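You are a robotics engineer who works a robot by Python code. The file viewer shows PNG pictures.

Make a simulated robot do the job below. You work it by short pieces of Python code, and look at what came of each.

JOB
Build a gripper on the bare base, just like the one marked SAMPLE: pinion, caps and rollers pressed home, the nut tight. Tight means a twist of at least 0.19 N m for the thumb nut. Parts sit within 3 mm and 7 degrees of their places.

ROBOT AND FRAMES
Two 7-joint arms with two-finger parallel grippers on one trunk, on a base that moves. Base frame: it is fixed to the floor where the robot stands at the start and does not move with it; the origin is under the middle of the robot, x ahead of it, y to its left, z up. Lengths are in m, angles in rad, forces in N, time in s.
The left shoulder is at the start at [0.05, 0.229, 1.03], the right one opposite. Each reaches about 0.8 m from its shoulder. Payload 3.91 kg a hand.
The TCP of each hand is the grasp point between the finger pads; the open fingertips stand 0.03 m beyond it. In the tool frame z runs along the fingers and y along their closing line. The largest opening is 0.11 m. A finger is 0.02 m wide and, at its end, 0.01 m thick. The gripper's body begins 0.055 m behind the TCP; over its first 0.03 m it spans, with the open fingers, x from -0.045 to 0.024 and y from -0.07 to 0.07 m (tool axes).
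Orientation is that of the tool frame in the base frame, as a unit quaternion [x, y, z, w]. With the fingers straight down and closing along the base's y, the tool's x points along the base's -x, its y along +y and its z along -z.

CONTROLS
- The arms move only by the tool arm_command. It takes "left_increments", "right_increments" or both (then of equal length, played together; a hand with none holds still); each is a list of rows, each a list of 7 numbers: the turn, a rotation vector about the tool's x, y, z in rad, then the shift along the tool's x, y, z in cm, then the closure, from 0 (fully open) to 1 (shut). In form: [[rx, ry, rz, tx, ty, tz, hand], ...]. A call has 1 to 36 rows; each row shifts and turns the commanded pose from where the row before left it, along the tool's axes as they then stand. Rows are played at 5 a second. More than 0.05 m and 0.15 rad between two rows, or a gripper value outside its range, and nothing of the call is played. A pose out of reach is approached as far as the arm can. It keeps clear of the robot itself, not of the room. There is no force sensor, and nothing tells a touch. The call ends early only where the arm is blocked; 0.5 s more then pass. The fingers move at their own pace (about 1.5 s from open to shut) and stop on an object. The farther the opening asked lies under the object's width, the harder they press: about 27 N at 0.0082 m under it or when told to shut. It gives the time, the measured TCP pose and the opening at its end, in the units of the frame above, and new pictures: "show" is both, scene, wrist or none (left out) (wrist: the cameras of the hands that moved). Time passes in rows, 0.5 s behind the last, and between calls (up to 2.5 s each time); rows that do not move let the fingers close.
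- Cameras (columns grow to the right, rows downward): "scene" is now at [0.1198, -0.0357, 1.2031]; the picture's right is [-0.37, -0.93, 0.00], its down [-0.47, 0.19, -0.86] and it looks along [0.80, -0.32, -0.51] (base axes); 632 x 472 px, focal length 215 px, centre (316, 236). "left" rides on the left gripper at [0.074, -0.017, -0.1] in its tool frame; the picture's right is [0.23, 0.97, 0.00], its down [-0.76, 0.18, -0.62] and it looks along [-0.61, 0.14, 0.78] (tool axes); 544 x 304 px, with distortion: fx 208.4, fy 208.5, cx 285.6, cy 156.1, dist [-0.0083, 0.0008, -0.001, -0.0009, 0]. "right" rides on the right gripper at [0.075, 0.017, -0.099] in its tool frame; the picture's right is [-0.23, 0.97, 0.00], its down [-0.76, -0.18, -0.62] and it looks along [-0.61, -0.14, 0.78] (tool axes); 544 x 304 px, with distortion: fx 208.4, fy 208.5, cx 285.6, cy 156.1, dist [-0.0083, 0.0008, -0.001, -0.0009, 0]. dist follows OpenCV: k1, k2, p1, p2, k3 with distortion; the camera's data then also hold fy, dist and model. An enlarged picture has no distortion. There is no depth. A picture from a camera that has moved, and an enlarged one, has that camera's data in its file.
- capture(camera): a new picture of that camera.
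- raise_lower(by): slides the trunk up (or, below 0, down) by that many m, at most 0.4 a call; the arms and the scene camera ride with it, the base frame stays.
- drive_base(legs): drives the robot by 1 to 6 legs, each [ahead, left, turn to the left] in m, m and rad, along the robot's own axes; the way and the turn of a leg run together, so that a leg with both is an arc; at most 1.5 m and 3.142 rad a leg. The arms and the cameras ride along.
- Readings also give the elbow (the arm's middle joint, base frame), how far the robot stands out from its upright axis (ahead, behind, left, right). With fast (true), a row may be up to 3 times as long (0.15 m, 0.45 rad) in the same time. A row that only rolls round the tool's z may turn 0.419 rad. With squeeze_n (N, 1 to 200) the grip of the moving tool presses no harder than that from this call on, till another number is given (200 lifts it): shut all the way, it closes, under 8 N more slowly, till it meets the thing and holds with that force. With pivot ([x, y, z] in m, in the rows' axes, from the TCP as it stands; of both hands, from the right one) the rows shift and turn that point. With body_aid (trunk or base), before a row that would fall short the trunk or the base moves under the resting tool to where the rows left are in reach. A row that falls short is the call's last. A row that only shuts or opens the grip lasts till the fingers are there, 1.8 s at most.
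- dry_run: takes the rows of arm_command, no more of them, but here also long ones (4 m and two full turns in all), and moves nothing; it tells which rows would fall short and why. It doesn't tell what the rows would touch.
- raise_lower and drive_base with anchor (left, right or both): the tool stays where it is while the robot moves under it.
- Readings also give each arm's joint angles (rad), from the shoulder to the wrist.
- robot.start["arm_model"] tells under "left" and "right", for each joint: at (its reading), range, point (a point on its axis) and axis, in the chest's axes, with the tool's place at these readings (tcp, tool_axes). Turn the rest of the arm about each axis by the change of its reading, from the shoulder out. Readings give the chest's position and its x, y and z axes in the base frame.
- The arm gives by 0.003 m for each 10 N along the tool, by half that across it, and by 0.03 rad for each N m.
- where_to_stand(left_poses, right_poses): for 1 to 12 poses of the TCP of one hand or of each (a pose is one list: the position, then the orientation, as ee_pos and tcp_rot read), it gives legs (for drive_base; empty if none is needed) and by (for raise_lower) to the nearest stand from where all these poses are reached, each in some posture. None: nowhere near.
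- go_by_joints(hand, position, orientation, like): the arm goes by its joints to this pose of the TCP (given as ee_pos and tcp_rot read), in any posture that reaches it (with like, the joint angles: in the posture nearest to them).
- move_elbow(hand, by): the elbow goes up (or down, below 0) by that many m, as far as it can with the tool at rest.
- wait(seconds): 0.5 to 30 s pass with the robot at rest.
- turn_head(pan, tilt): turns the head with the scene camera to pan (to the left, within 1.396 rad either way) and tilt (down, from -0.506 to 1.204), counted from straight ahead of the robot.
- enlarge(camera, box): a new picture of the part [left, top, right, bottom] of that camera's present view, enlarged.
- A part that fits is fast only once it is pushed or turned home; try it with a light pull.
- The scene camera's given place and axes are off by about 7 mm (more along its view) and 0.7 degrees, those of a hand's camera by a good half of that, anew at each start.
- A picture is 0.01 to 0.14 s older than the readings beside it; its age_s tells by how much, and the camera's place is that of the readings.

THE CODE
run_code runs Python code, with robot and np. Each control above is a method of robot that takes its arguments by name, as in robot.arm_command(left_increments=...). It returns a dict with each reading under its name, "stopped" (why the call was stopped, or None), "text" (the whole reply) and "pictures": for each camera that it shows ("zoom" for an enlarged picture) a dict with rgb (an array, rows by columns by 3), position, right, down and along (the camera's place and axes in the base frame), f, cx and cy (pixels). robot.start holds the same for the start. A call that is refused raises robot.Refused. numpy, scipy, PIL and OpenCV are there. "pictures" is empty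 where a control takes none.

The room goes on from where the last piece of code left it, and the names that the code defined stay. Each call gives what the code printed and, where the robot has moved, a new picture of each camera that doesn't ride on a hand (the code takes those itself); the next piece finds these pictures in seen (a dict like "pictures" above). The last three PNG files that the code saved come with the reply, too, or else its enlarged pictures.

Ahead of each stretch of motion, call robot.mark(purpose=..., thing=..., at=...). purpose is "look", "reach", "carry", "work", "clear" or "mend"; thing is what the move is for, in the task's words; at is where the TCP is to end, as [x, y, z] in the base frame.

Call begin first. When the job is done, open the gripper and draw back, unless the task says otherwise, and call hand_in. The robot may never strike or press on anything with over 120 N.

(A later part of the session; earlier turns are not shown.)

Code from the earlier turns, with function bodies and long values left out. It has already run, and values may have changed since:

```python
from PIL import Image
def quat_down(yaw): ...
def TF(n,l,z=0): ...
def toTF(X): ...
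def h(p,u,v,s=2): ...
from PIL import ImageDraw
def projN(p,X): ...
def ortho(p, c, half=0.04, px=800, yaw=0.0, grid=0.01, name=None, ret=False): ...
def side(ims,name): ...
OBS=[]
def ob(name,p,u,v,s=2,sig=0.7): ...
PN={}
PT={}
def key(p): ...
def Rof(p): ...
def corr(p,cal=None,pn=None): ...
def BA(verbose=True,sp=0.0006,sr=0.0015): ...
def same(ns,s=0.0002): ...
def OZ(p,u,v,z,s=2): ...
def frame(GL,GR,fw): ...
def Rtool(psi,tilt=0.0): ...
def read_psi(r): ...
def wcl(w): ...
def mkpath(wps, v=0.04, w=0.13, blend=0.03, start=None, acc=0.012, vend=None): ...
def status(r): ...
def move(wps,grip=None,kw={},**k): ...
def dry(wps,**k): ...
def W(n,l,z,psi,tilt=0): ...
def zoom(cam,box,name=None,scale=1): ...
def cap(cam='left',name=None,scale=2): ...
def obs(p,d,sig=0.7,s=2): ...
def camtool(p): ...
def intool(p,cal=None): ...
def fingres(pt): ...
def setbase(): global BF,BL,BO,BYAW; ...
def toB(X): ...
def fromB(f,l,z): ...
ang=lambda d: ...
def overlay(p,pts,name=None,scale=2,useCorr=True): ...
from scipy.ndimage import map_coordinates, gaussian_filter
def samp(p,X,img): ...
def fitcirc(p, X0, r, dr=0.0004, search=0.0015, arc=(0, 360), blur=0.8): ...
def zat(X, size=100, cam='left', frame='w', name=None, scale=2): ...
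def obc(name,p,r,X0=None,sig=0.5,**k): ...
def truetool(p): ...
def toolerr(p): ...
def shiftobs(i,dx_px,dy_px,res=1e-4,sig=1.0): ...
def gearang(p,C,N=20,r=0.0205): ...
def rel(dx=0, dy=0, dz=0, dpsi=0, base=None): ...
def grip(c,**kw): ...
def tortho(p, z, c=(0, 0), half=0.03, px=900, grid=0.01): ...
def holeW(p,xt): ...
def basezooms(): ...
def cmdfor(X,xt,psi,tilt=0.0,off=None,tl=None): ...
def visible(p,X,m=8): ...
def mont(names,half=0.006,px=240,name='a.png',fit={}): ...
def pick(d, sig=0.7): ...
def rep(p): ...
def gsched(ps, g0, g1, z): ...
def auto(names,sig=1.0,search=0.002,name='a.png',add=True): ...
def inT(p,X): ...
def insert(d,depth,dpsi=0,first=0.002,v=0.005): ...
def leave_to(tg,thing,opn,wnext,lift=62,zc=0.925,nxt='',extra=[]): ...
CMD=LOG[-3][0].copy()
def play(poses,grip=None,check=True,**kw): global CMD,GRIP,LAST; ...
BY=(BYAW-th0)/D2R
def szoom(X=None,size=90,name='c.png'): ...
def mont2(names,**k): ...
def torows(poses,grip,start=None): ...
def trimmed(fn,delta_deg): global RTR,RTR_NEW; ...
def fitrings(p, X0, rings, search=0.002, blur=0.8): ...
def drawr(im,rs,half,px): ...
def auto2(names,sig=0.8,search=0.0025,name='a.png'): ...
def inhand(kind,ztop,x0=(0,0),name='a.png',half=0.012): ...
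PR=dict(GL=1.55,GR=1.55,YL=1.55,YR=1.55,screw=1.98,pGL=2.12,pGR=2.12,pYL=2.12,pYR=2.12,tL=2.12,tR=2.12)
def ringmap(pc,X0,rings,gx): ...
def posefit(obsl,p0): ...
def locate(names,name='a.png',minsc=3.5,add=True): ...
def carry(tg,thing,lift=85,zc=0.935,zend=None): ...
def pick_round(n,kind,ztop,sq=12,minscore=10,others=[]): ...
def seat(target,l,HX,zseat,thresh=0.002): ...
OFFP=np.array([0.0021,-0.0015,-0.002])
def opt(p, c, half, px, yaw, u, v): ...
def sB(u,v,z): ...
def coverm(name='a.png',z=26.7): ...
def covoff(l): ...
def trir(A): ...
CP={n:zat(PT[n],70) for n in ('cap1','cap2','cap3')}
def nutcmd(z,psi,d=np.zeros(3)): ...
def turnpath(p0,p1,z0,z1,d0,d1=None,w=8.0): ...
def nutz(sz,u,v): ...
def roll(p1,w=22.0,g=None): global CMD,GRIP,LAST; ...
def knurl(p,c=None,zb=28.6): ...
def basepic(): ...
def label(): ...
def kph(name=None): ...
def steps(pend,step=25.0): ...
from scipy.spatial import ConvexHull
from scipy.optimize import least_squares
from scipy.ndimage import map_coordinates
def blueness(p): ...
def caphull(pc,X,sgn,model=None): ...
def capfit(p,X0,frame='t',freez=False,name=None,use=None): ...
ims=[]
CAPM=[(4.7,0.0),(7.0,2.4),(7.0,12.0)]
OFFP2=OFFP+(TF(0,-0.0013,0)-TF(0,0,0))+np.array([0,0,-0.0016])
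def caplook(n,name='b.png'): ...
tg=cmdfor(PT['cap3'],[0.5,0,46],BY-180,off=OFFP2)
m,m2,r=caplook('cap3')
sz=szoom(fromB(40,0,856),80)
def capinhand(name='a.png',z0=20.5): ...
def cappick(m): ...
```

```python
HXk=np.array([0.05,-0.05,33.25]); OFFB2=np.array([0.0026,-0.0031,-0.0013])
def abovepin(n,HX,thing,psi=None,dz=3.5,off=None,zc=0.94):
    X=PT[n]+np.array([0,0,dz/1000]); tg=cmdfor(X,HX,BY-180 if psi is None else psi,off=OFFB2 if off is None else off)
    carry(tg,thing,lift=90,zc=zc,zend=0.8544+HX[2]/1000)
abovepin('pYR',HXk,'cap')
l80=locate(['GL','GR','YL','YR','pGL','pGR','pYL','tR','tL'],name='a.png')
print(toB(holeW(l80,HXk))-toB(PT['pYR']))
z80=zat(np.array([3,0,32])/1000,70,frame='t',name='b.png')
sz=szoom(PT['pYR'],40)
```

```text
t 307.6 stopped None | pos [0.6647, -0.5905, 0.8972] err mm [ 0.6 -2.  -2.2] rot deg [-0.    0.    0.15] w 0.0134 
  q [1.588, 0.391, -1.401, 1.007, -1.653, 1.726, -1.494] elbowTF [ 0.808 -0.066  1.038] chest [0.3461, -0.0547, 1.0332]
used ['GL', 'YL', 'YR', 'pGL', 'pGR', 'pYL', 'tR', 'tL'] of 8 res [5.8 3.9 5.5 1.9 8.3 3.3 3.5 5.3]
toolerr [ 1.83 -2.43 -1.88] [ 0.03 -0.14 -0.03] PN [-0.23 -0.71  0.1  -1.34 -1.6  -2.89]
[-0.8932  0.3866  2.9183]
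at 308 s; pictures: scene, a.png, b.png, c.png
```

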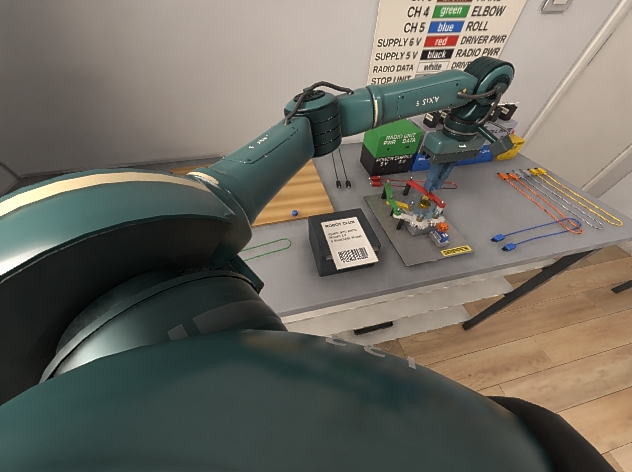

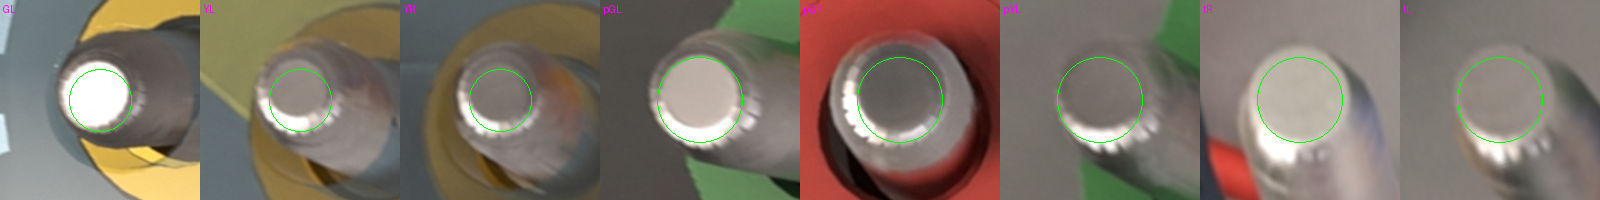

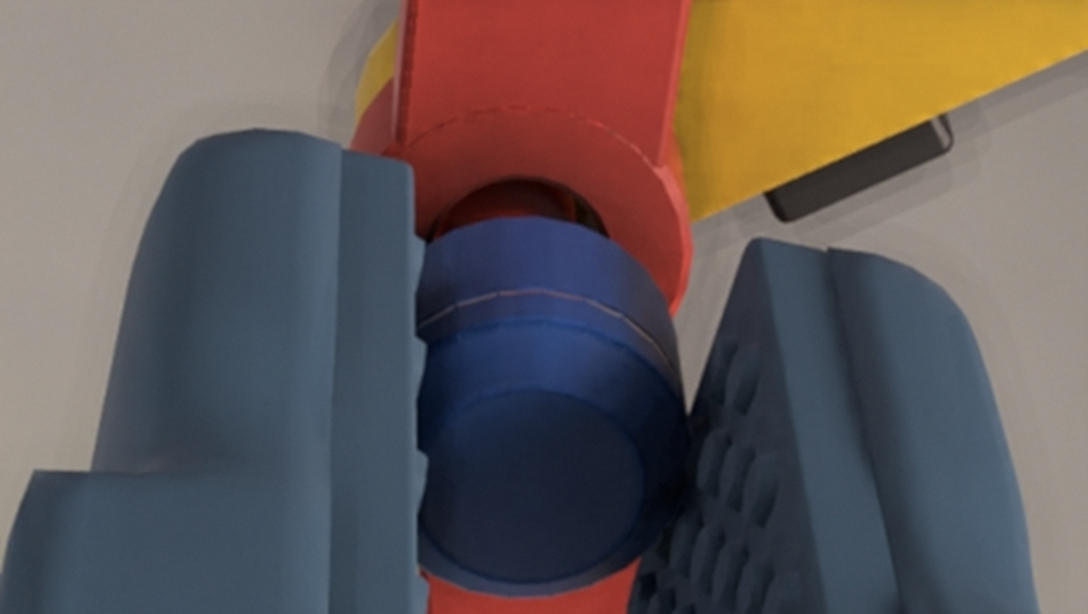

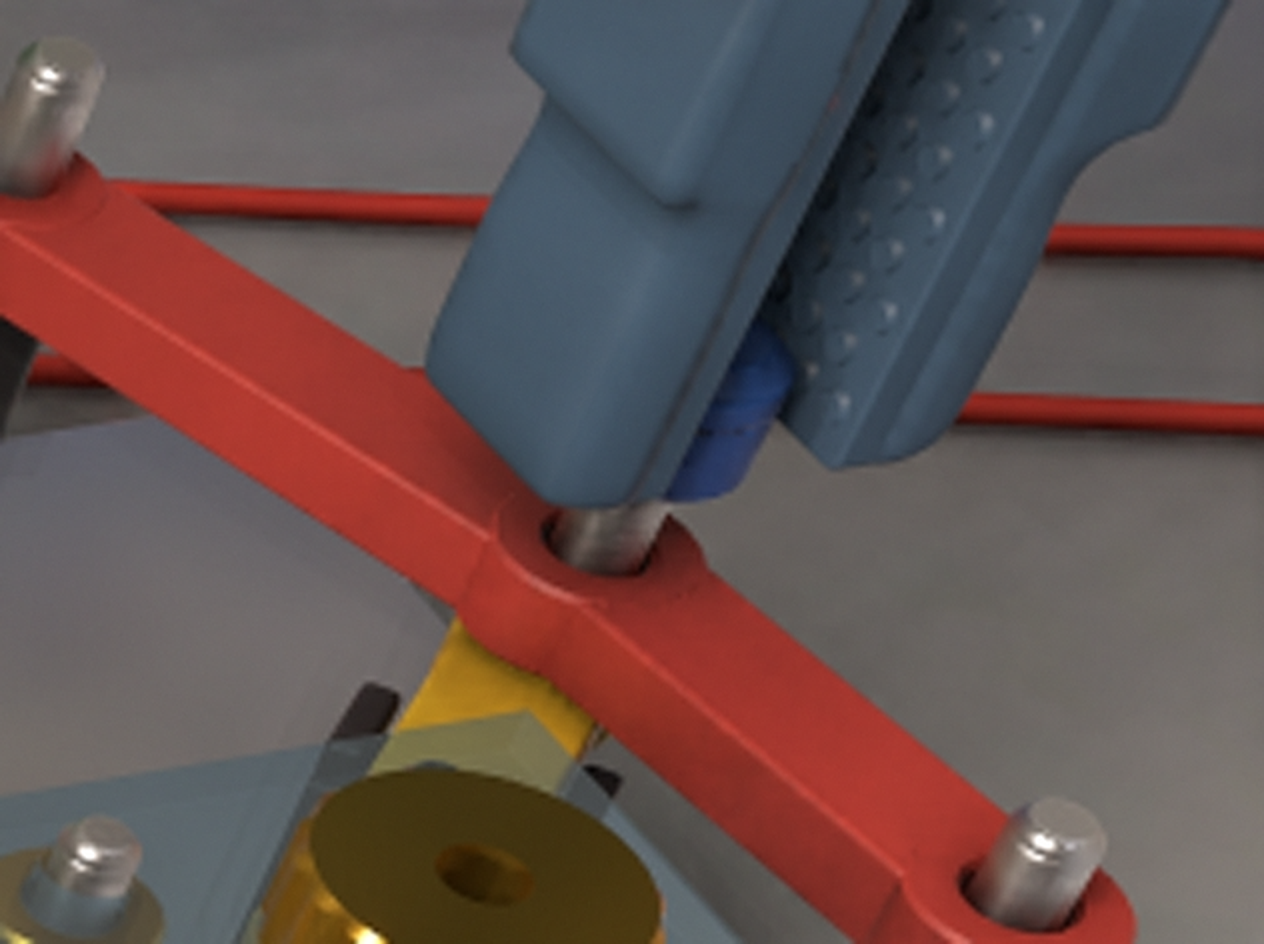

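```python
insert((BF*0.0012-BL*0.0004)[:2],0.0098,first=0.001,v=0.003)
l81=locate(['GL','GR','YL','YR','pGL','pGR','pYL','tR','tL'],name='a.png',add=False)
print(toB(holeW(l81,HXk))-toB(PT['pYR']),toB(holeW(l81,HXk))[2])
_=capinhand('b.png',21.3)
sz=szoom(PT['pYR'],40)
```

```text
t 308.8 stopped None | pos [0.6659, -0.592, 0.8899] err mm [ 0.8 -2.8  0.3] rot deg [-0.    0.    0.15] w 0.0134 
  q [1.574, 0.391, -1.405, 1.005, -1.658, 1.712, -1.497] elbowTF [ 0.806 -0.07   1.041] chest [0.346, -0.0545, 1.0332]
used ['GL', 'YL', 'YR', 'pGR', 'pYL', 'tR', 'tL'] of 8 res [0.7 1.3 1.1 2.  1.3 1.7 0.2]
toolerr [ 1.46 -3.2   0.99] [-0.06 -0.13  0.1 ] PN [-0.46  0.28  0.27 -1.61 -0.6  -1.1 ]
[ 0.176  -0.9009 -4.0149] 857.30039252091
in hand [ 0.08 -0.1  21.3 ] 0.6 free z [ 0.05 -0.09 21.36] 0.62
at 309 s; pictures: scene, a.png, b.png, c.png
```

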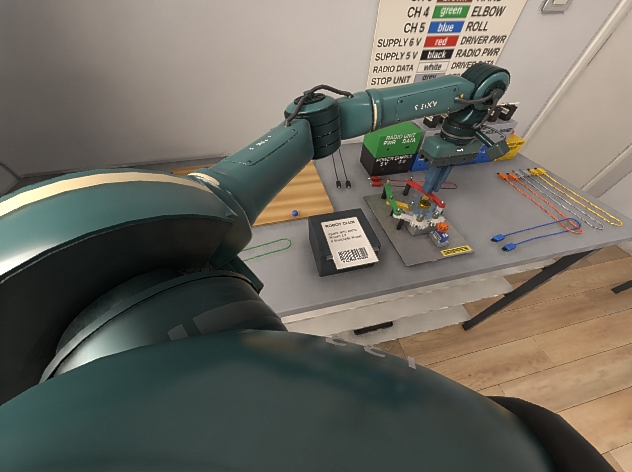

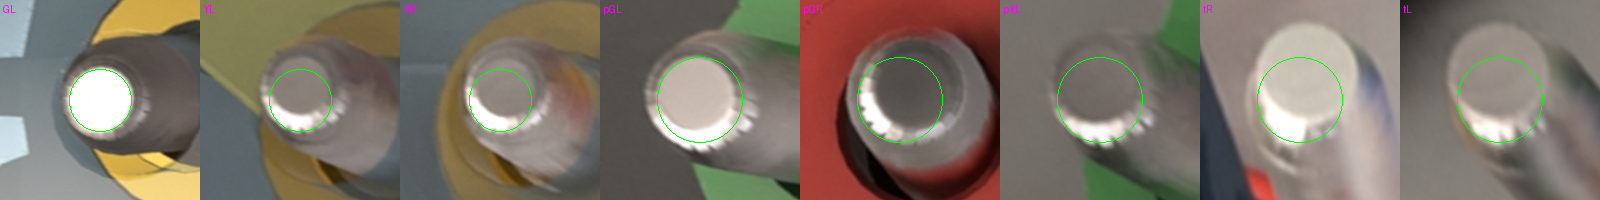

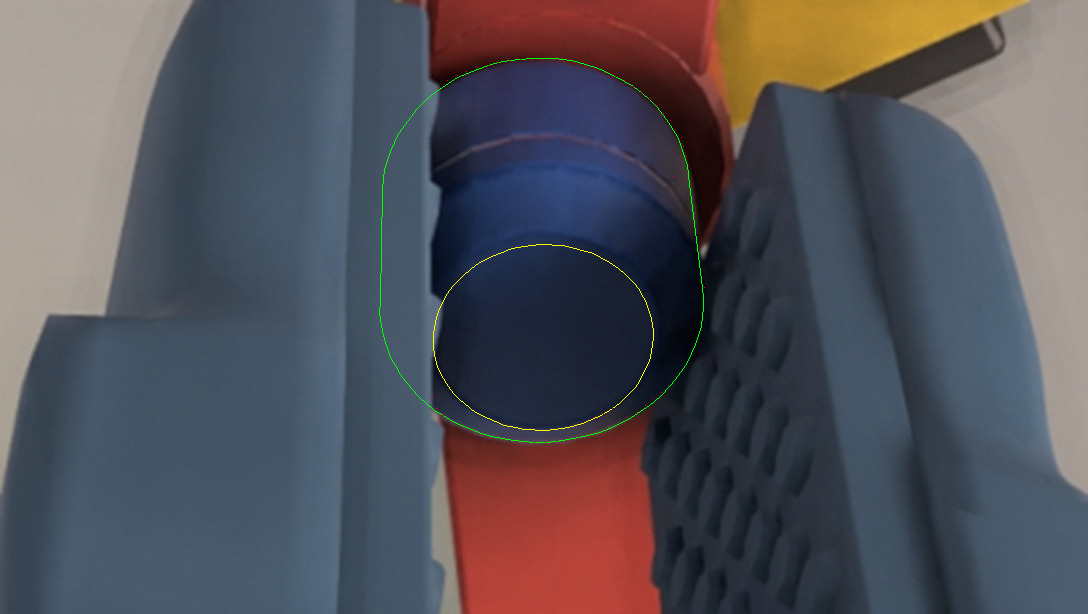

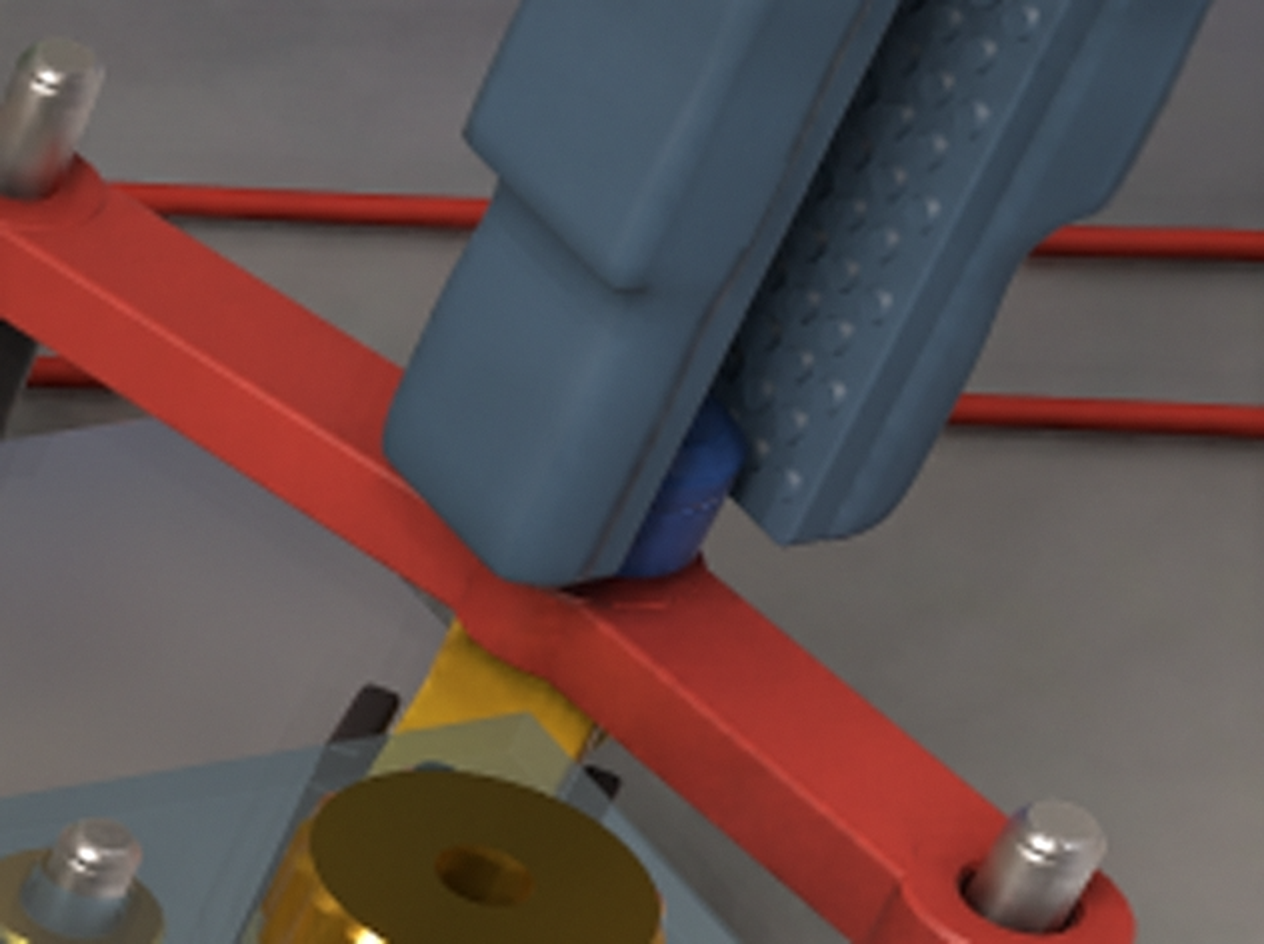

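```python
C0=CMD.copy()
robot.mark(purpose='work',thing='cap',at=[float(CMD[0]),float(CMD[1]),0.8877])
t=CMD.copy(); t[2]-=0.009
move([t],v=0.0025,acc=0.0015,vend=0.0015)
_=capinhand('b.png',21.3)
sz=szoom(PT['pYR'],40)
```

```text
t 310.1 stopped None | pos [0.6662, -0.5917, 0.8891] err mm [ 1.1 -2.5  8.5] rot deg [-0.34  0.05  0.04] w 0.0134 
  q [1.571, 0.393, -1.405, 1.005, -1.66, 1.705, -1.499] elbowTF [ 0.807 -0.069  1.036] chest [0.3471, -0.0535, 1.0332]
in hand [ 0.04 -0.   21.3 ] 0.64 free z [-0.08  0.04 21.51] 0.63
at 310 s; pictures: scene, b.png, c.png
```

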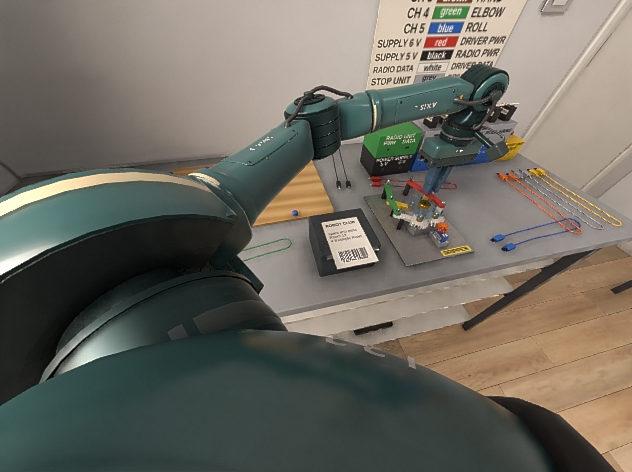

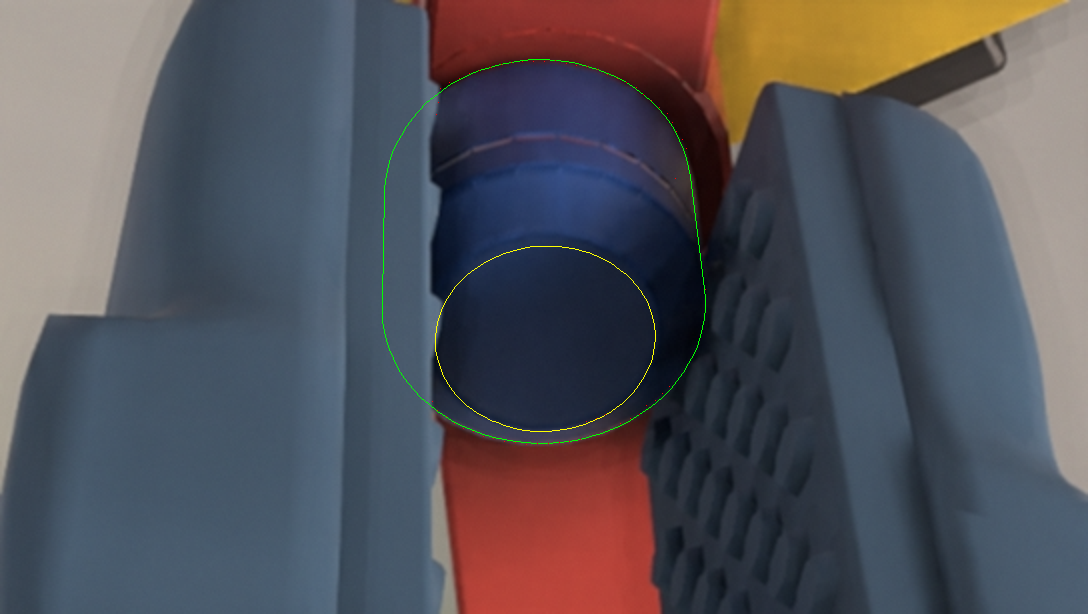

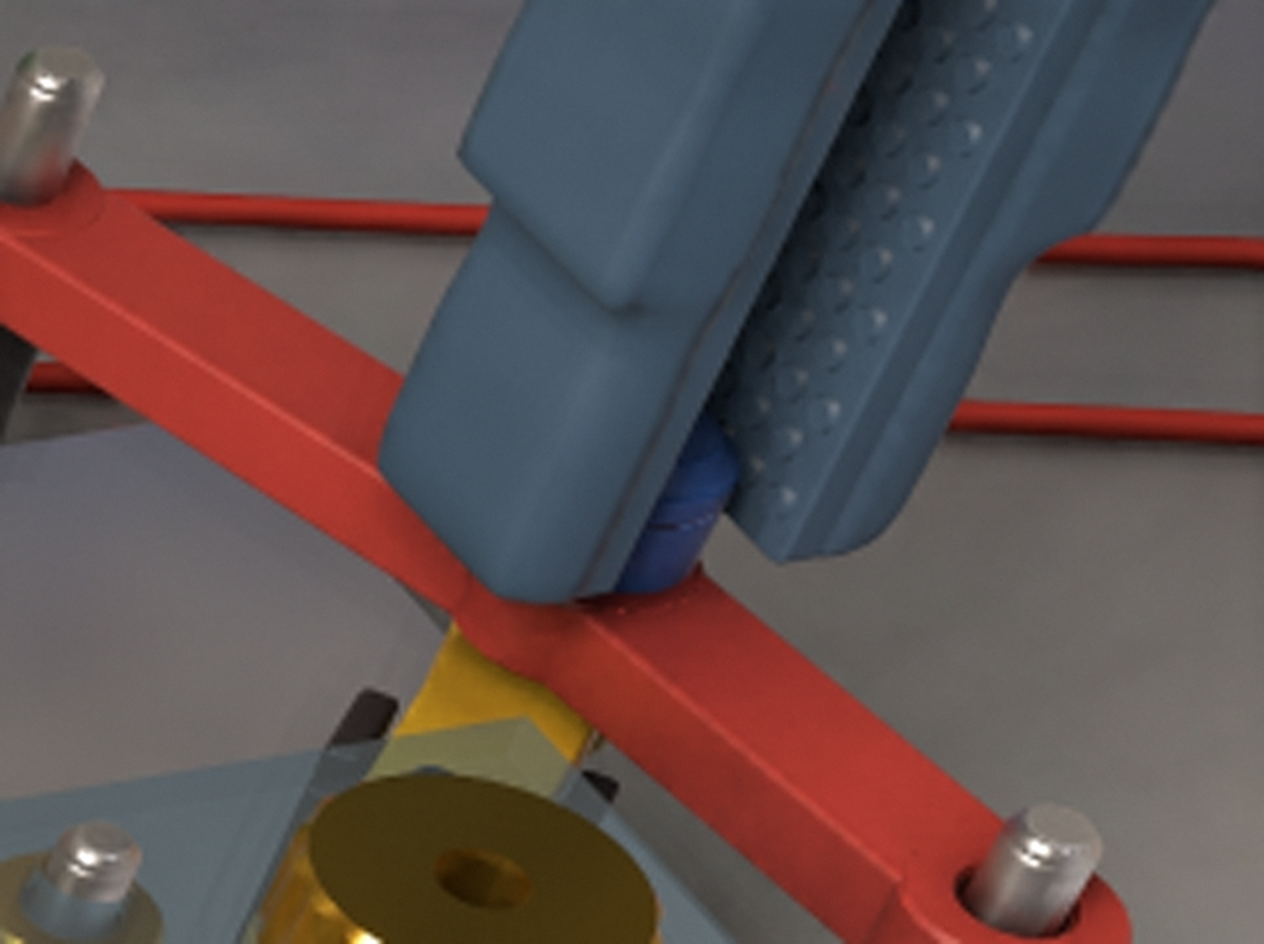

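```python
t=C0.copy(); t[2]+=0.0040
move([t],v=0.004,acc=0.002,vend=0.0015)
_=capinhand('b.png',21.3)
sz=szoom(PT['pYR'],40)
```

```text
t 311.3 stopped None | pos [0.6664, -0.592, 0.8893] err mm [ 1.3 -2.8 -4.3] rot deg [0.24 0.08 0.15] w 0.0134 
  q [1.574, 0.391, -1.405, 1.002, -1.655, 1.714, -1.501] elbowTF [ 0.809 -0.067  1.039] chest [0.3468, -0.0558, 1.0332]
in hand [ 0.02 -0.04 21.3 ] 0.68 free z [-0.07 -0.01 21.45] 0.64
at 311 s; pictures: scene, b.png, c.png
```

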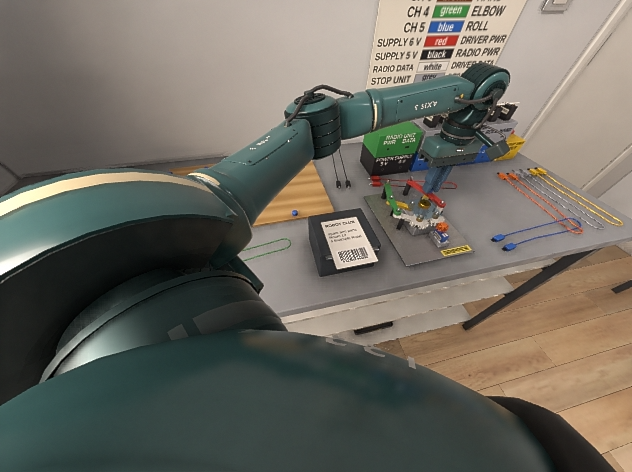

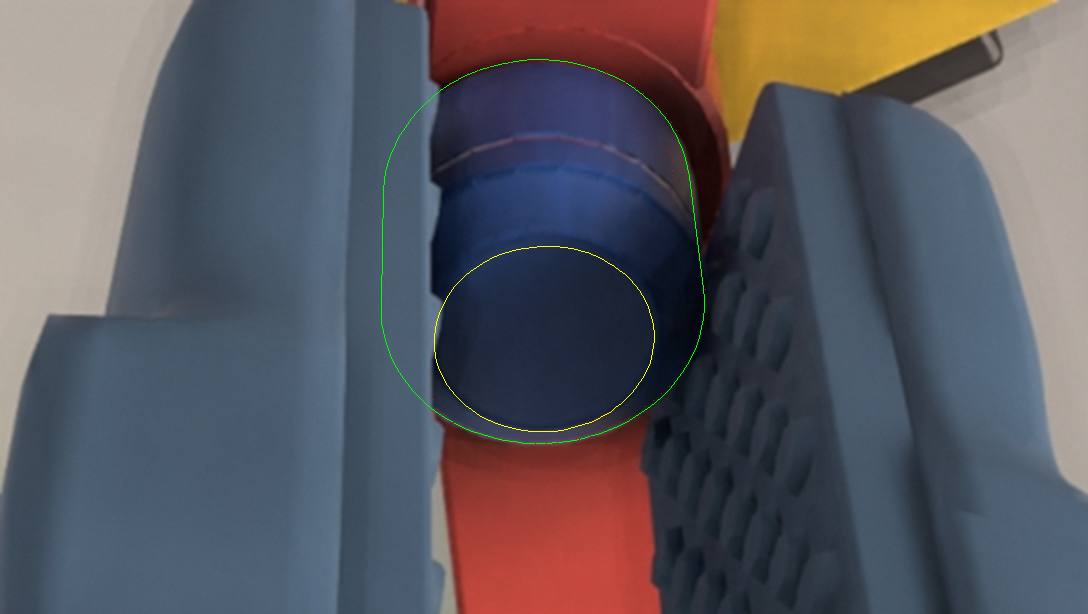

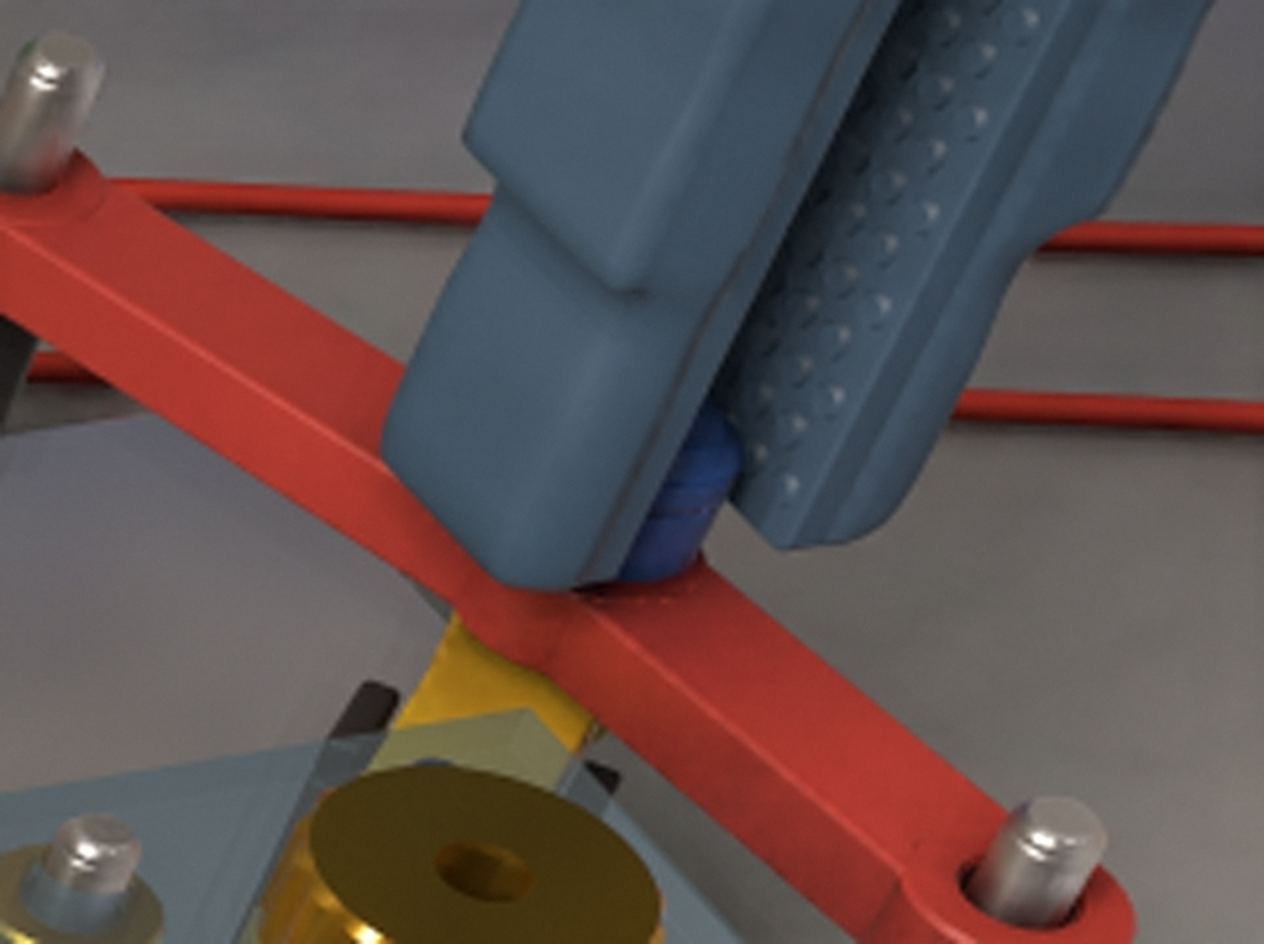

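```python
PT['cap2']=PT['cap2']+(TF(0.001,-0.0005,0)-TF(0,0,0))
tg=cmdfor(PT['cap2'],[0.5,0,46],BY-180,off=OFFP2); print(tg)
leave_to(tg,'cap',0.022,0.028,lift=50,zc=0.925,nxt='cap')
m,m2,r=caplook('cap2')
sz=szoom(fromB(60,-30,858),60)
```

```text
[   1.128    -0.1263    0.8701 -179.002     0.    ]
t 311.9 stopped None | pos [0.6676, -0.5913, 0.8912] err mm [ 2.5 -2.1 -2.4] rot deg [0.24 0.08 0.15] w 0.0223 
  q [1.58, 0.387, -1.403, 0.991, -1.653, 1.719, -1.506] elbowTF [ 0.809 -0.069  1.04 ] chest [0.3469, -0.0557, 1.0334]
23 rows: every row is in reach
t 317.0 stopped None | pos [1.128, -0.1275, 0.8661] err mm [-0.  -1.2 -4. ] rot deg [0.24 0.08 0.15] w 0.0284 
  q [1.393, 1.665, -1.323, 1.002, -1.593, 1.642, -2.766] elbowTF [0.827 0.302 1.036] chest [0.3476, -0.0547, 1.0302]
prior [-2.49 -1.28 45.61] fit [-1.09 -1.05 45.61] 0.51 free z [-1.1  -1.05 45.63] 0.5
at 317 s; pictures: scene, a.png, b.png, c.png
```

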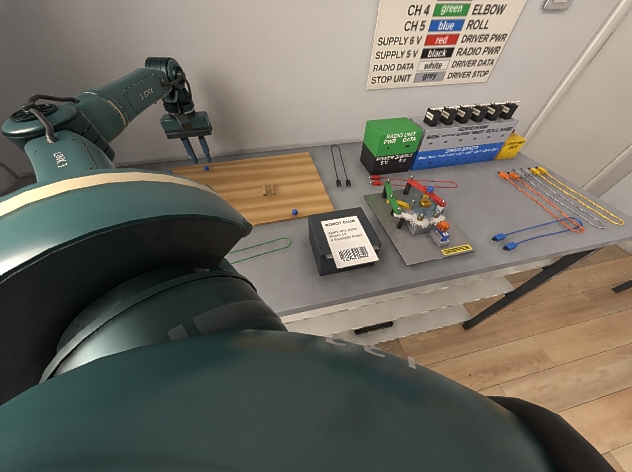

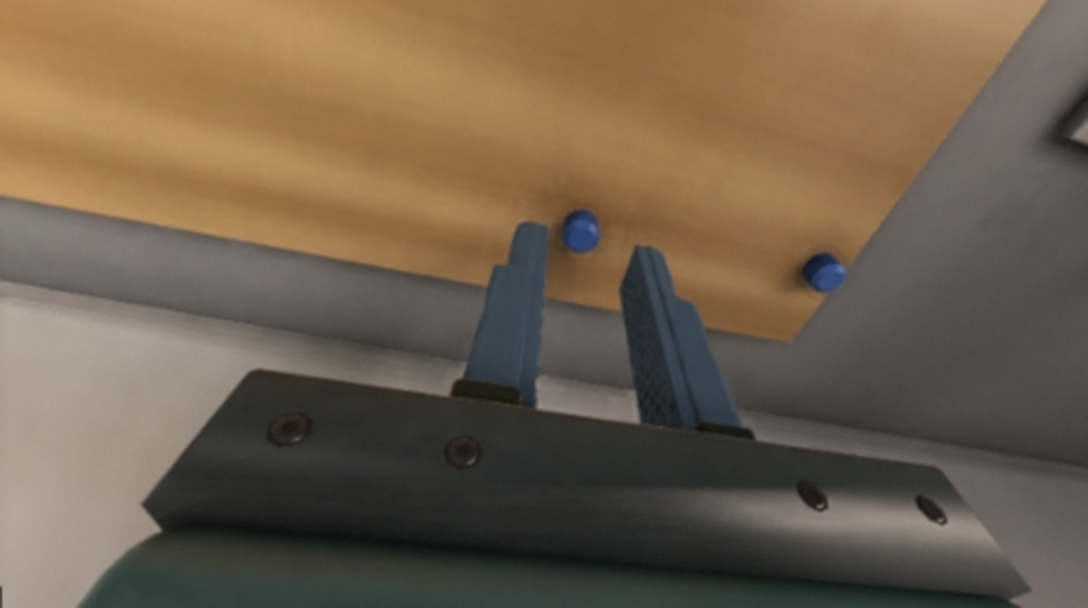

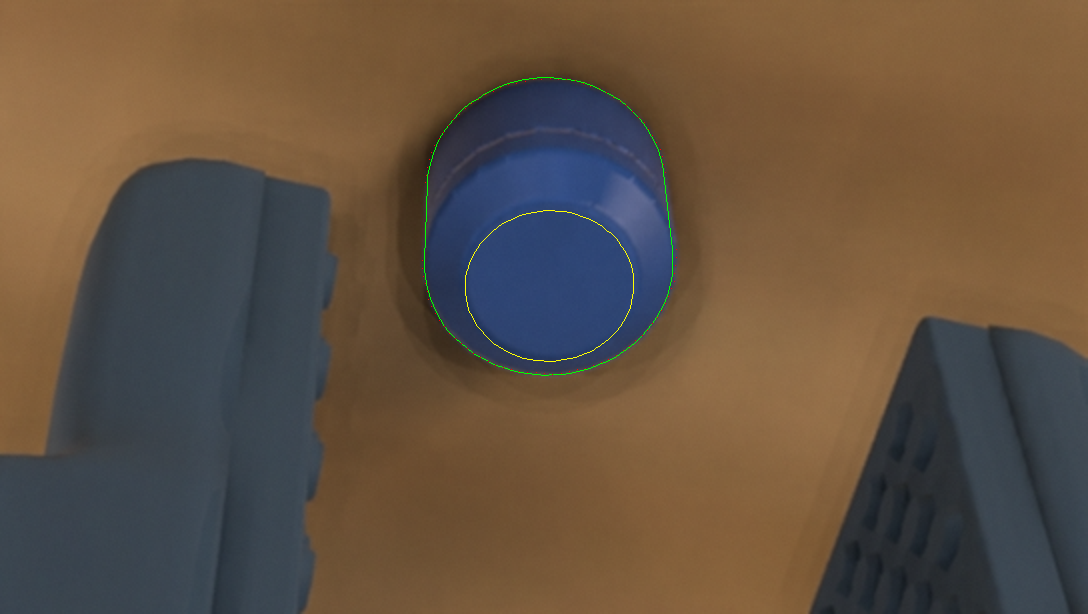

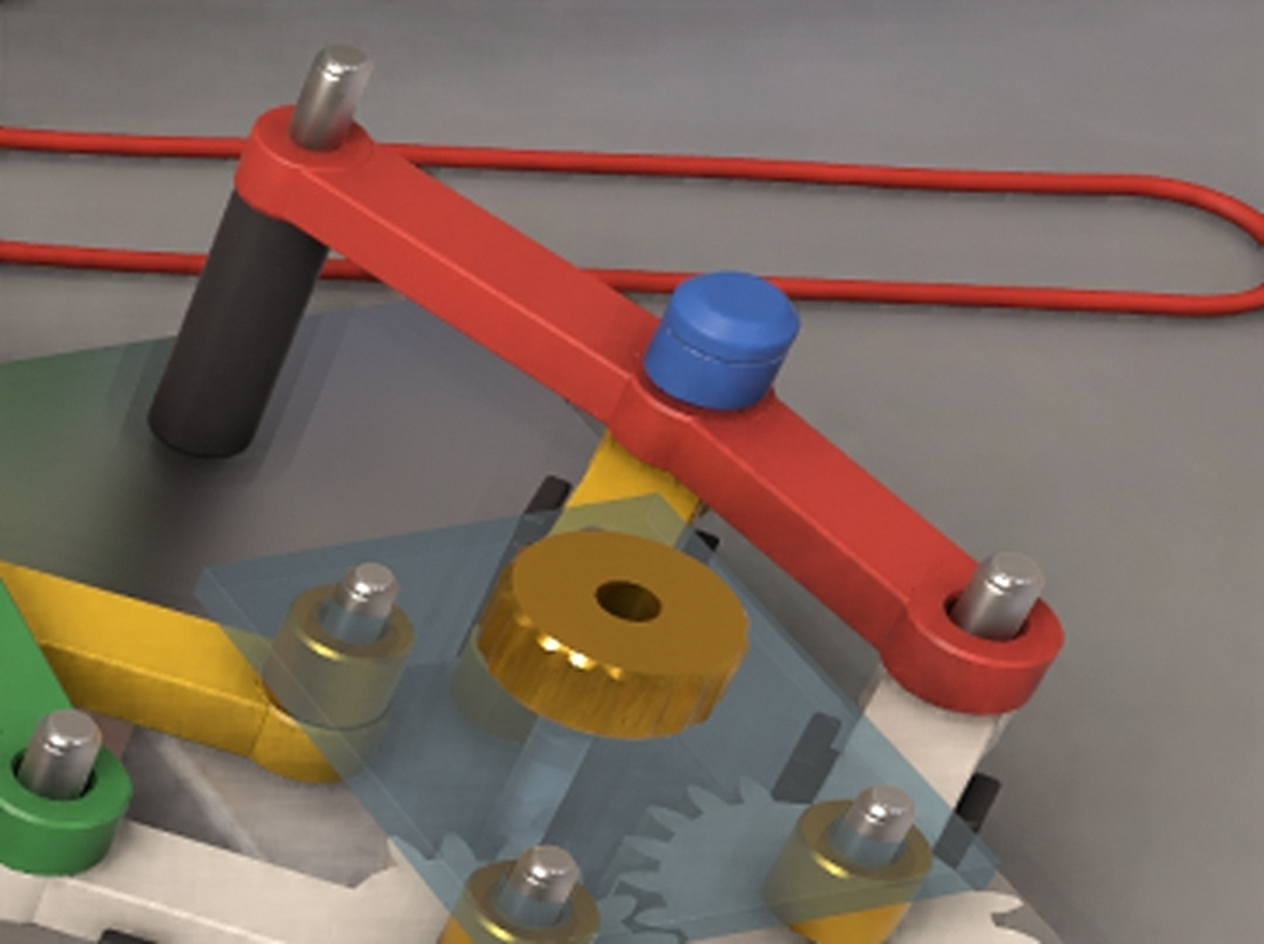

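```python
def capz(sz,n):
    X0=PT[n].copy(); X0[2]=0.867; X,r,im=capfit(sz,X0,'w'); o=corr(sz)['position']; a=toB(X); d=toB(o)-a; d/=d[2]
    t=((toB(PT[n])[:2]-a[:2])@d[:2])/(d[:2]@d[:2]); print(n,'cap top',np.round(a+t*d,2),'pin',np.round(toB(PT[n]),2),round(r,2))
capz(sz,'pYR')
h1,h2=cappick((m+m2)/2)
HXk=(h1+2*h2)/3+np.array([0,0,12]); print(HXk)
assert np.linalg.norm(HXk-np.array([0.3,0,33]))<2
OFFB2=np.array([0.0018,-0.0028,-0.0016])
abovepin('pYL',HXk,'cap')
l82=locate(['GL','GR','YL','YR','pGL','pGR','tR','tL'],name='b.png',add=False)
print(toB(holeW(l82,HXk))-toB(PT['pYL']))
sz=szoom(PT['pYL'],40)
```

```text
pYR cap top [ 78.3  -52.21 867.07] pin [ 78.17 -52.33 861.32] 0.45
t 318.3 stopped None | pos [1.129, -0.1276, 0.8422] err mm [-0.3  0.1 -2.8] rot deg [0.24 0.08 0.15] w 0.0284 
  q [1.347, 1.66, -1.381, 0.997, -1.536, 1.559, -2.768] elbowTF [0.828 0.298 1.033] chest [0.3476, -0.0548, 1.0302]
t 319.0 stopped None | pos [1.1289, -0.1275, 0.8423] err mm [-0.4  0.2 -2.7] rot deg [0.24 0.08 0.15] w 0.0131 
  q [1.347, 1.66, -1.381, 0.997, -1.536, 1.559, -2.768] elbowTF [0.828 0.298 1.033] chest [0.3476, -0.0547, 1.0302]
in hand [ 0.44 -0.06 20.5 ] 0.41 free z [ 0.12  0.07 21.07] 0.28
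[ 0.2258  0.0277 32.8797]
t 323.8 stopped None | pos [0.6949, -0.491, 0.8984] err mm [ 0.2 -2.6 -1. ] rot deg [0.24 0.08 0.15] w 0.0131 
  q [1.602, 0.756, -1.419, 1.55, -1.546, 1.744, -1.307] elbowTF [0.867 0.03  1.036] chest [0.3479, -0.0547, 1.0252]
used ['YL', 'YR', 'pGL', 'tR'] of 5 res [1.7 1.9 4.3 3.6]
toolerr [ 1.41 -2.82 -1.12] [0.45 0.37 0.19] PN [ 0.64 -1.18  0.83  3.97  3.68  0.36]
[-0.685  -0.0128  3.981 ]
at 324 s; pictures: scene, a.png, b.png, c.png
```

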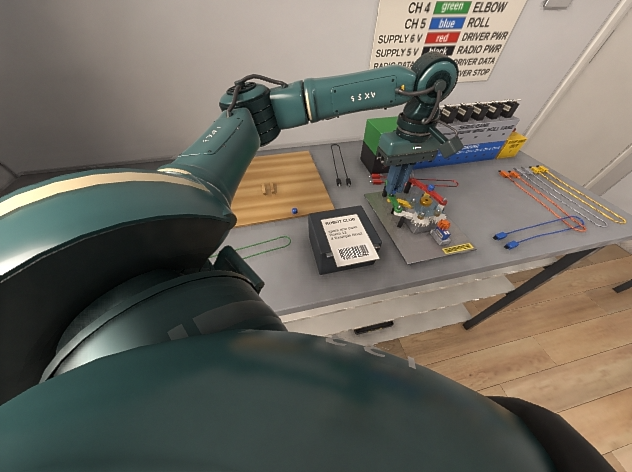

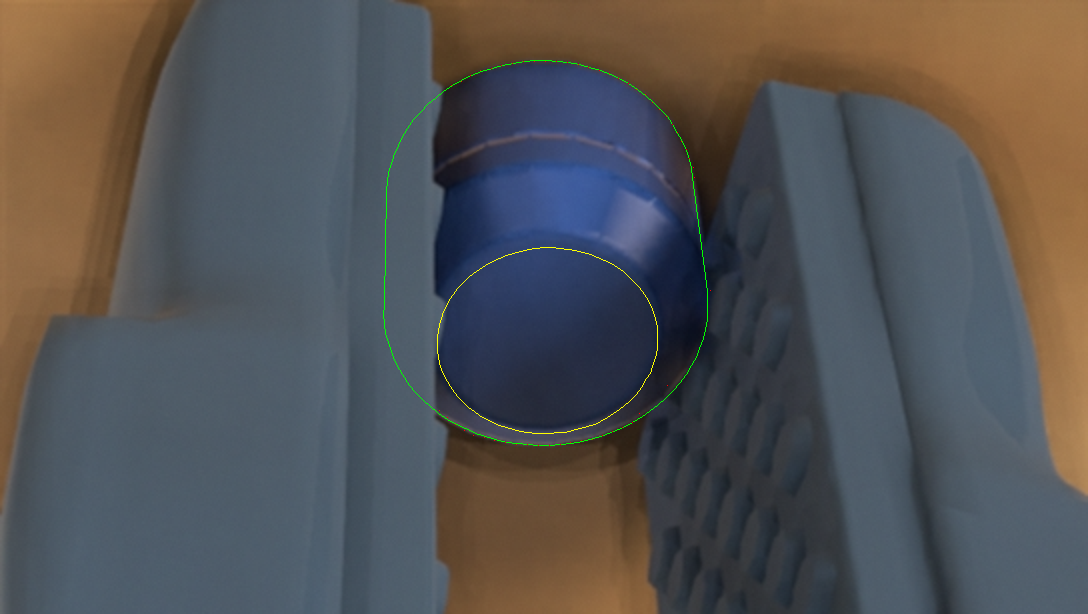

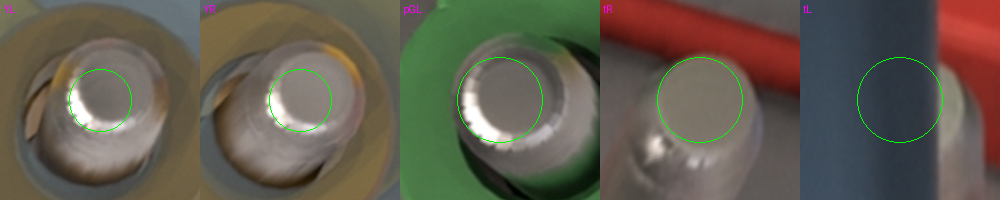

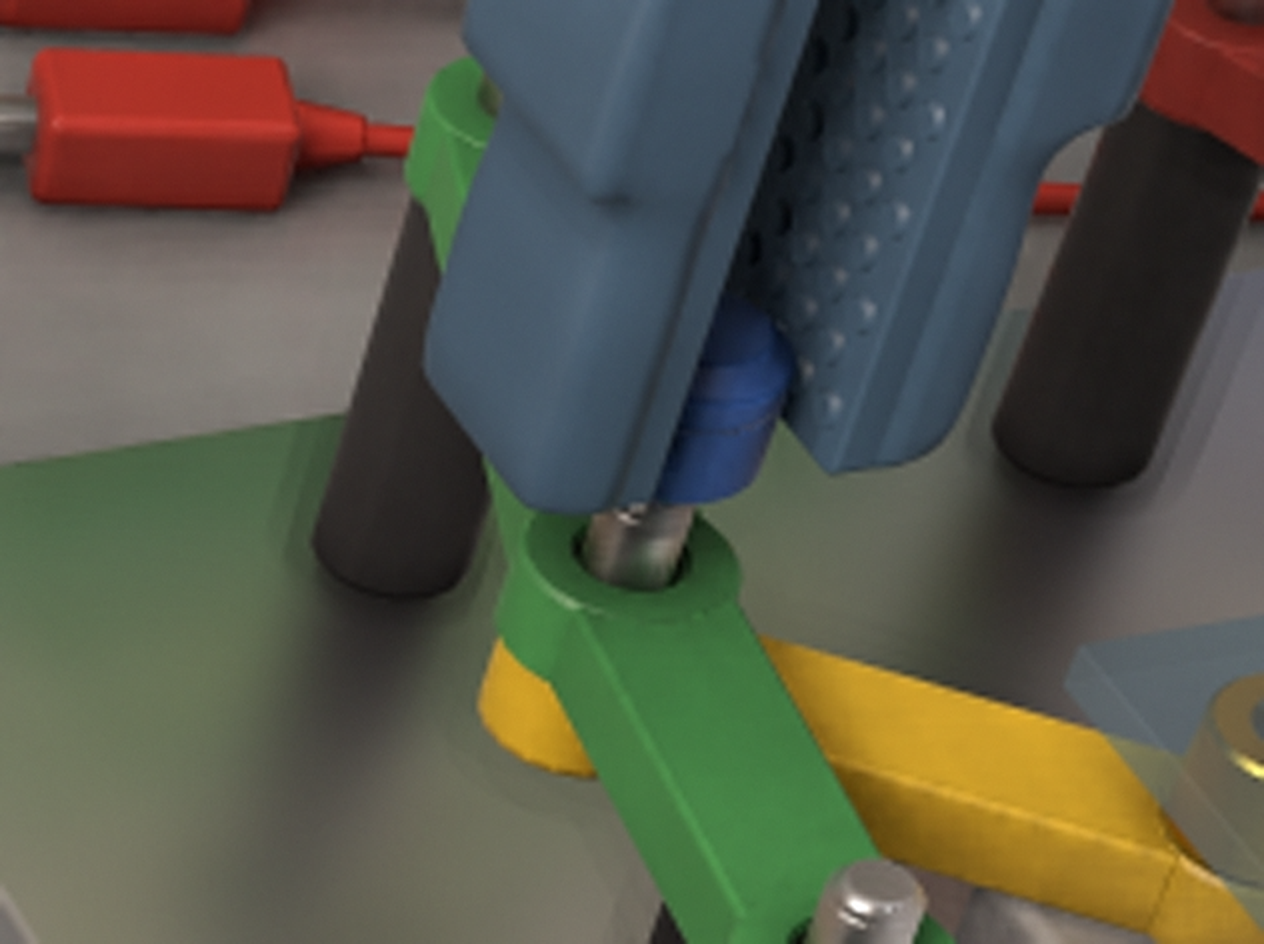

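```python
base=cap('left'); PN.pop(key(base),None)
PT['nuttop']=fromB(25,0,873.7); PR['nuttop']=3.3
mont2(['YL','YR','pGL','tR','nuttop'],half=0.005,px=300)
```

```text
at 324 s; pictures: a.png
```

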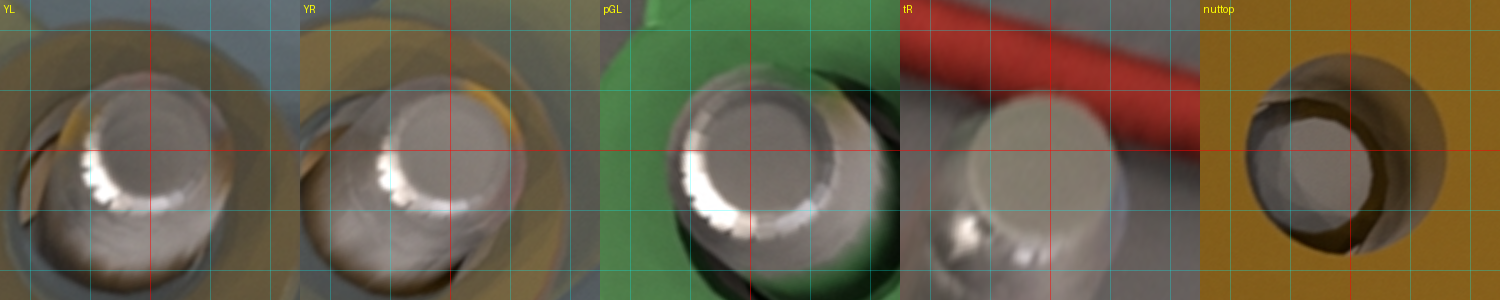

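```python
def manual(d,base,sig=0.8):
    k0=len(OBS); pick(d,sig); ol=OBS[k0:]; del OBS[k0:]; res=posefit(ol,base); print('res',np.round(np.linalg.norm(res,axis=1),1)); rep(base)
manual({'YL':(150,145),'YR':(449,148),'pGL':(759,157),'tR':(1043,164),'nuttop':(1346,153)},base)
d=PT['pYL']-holeW(base,HXk); print(np.round([d@BF*1000,d@BL*1000,d[2]*1000],2))
def pressfit(d,zbot,thing,over=0.0095):
    global C0
    assert np.linalg.norm(d[:2])<0.0022
    insert(d[:2],zbot-0.8555,first=0.001,v=0.003); C0=CMD.copy()
    robot.mark(purpose='work',thing=thing,at=[float(CMD[0]),float(CMD[1]),float(CMD[2]-0.001)])
    t=CMD.copy(); t[2]-=over; move([t],v=0.0025,acc=0.0015,vend=0.0015)
pressfit(d,holeW(base,HXk)[2],'cap',0.010)
_=capinhand('b.png',21.0)
sz=szoom(PT['pYL'],40)
```

```text
res [3.8 2.1 1.7 0.4 1.7]
toolerr [ 1.16 -2.03 -1.06] [0.29 0.16 0.11] PN [ 0.02 -0.01  0.6   1.14 -0.05 -0.95]
[ 1.   -0.62 -4.04]
t 325.1 stopped None | pos [0.6971, -0.4914, 0.8898] err mm [ 1.6 -2.1  0.4] rot deg [0.39 0.29 0.04] w 0.0131 
  q [1.585, 0.757, -1.426, 1.546, -1.559, 1.726, -1.316] elbowTF [0.861 0.03  1.031] chest [0.3477, -0.0544, 1.0252]
t 326.2 stopped None | pos [0.6971, -0.4917, 0.8886] err mm [ 1.6 -2.4  9.2] rot deg [-0.29  0.39  0.04] w 0.0131 
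  q [1.58, 0.761, -1.424, 1.552, -1.564, 1.717, -1.314] elbowTF [0.863 0.033 1.033] chest [0.3457, -0.0542, 1.0253]
in hand [ 0.18 -0.01 21.  ] 0.73 free z [-0.37  0.17 22.03] 0.51
at 326 s; pictures: scene, b.png, c.png
```

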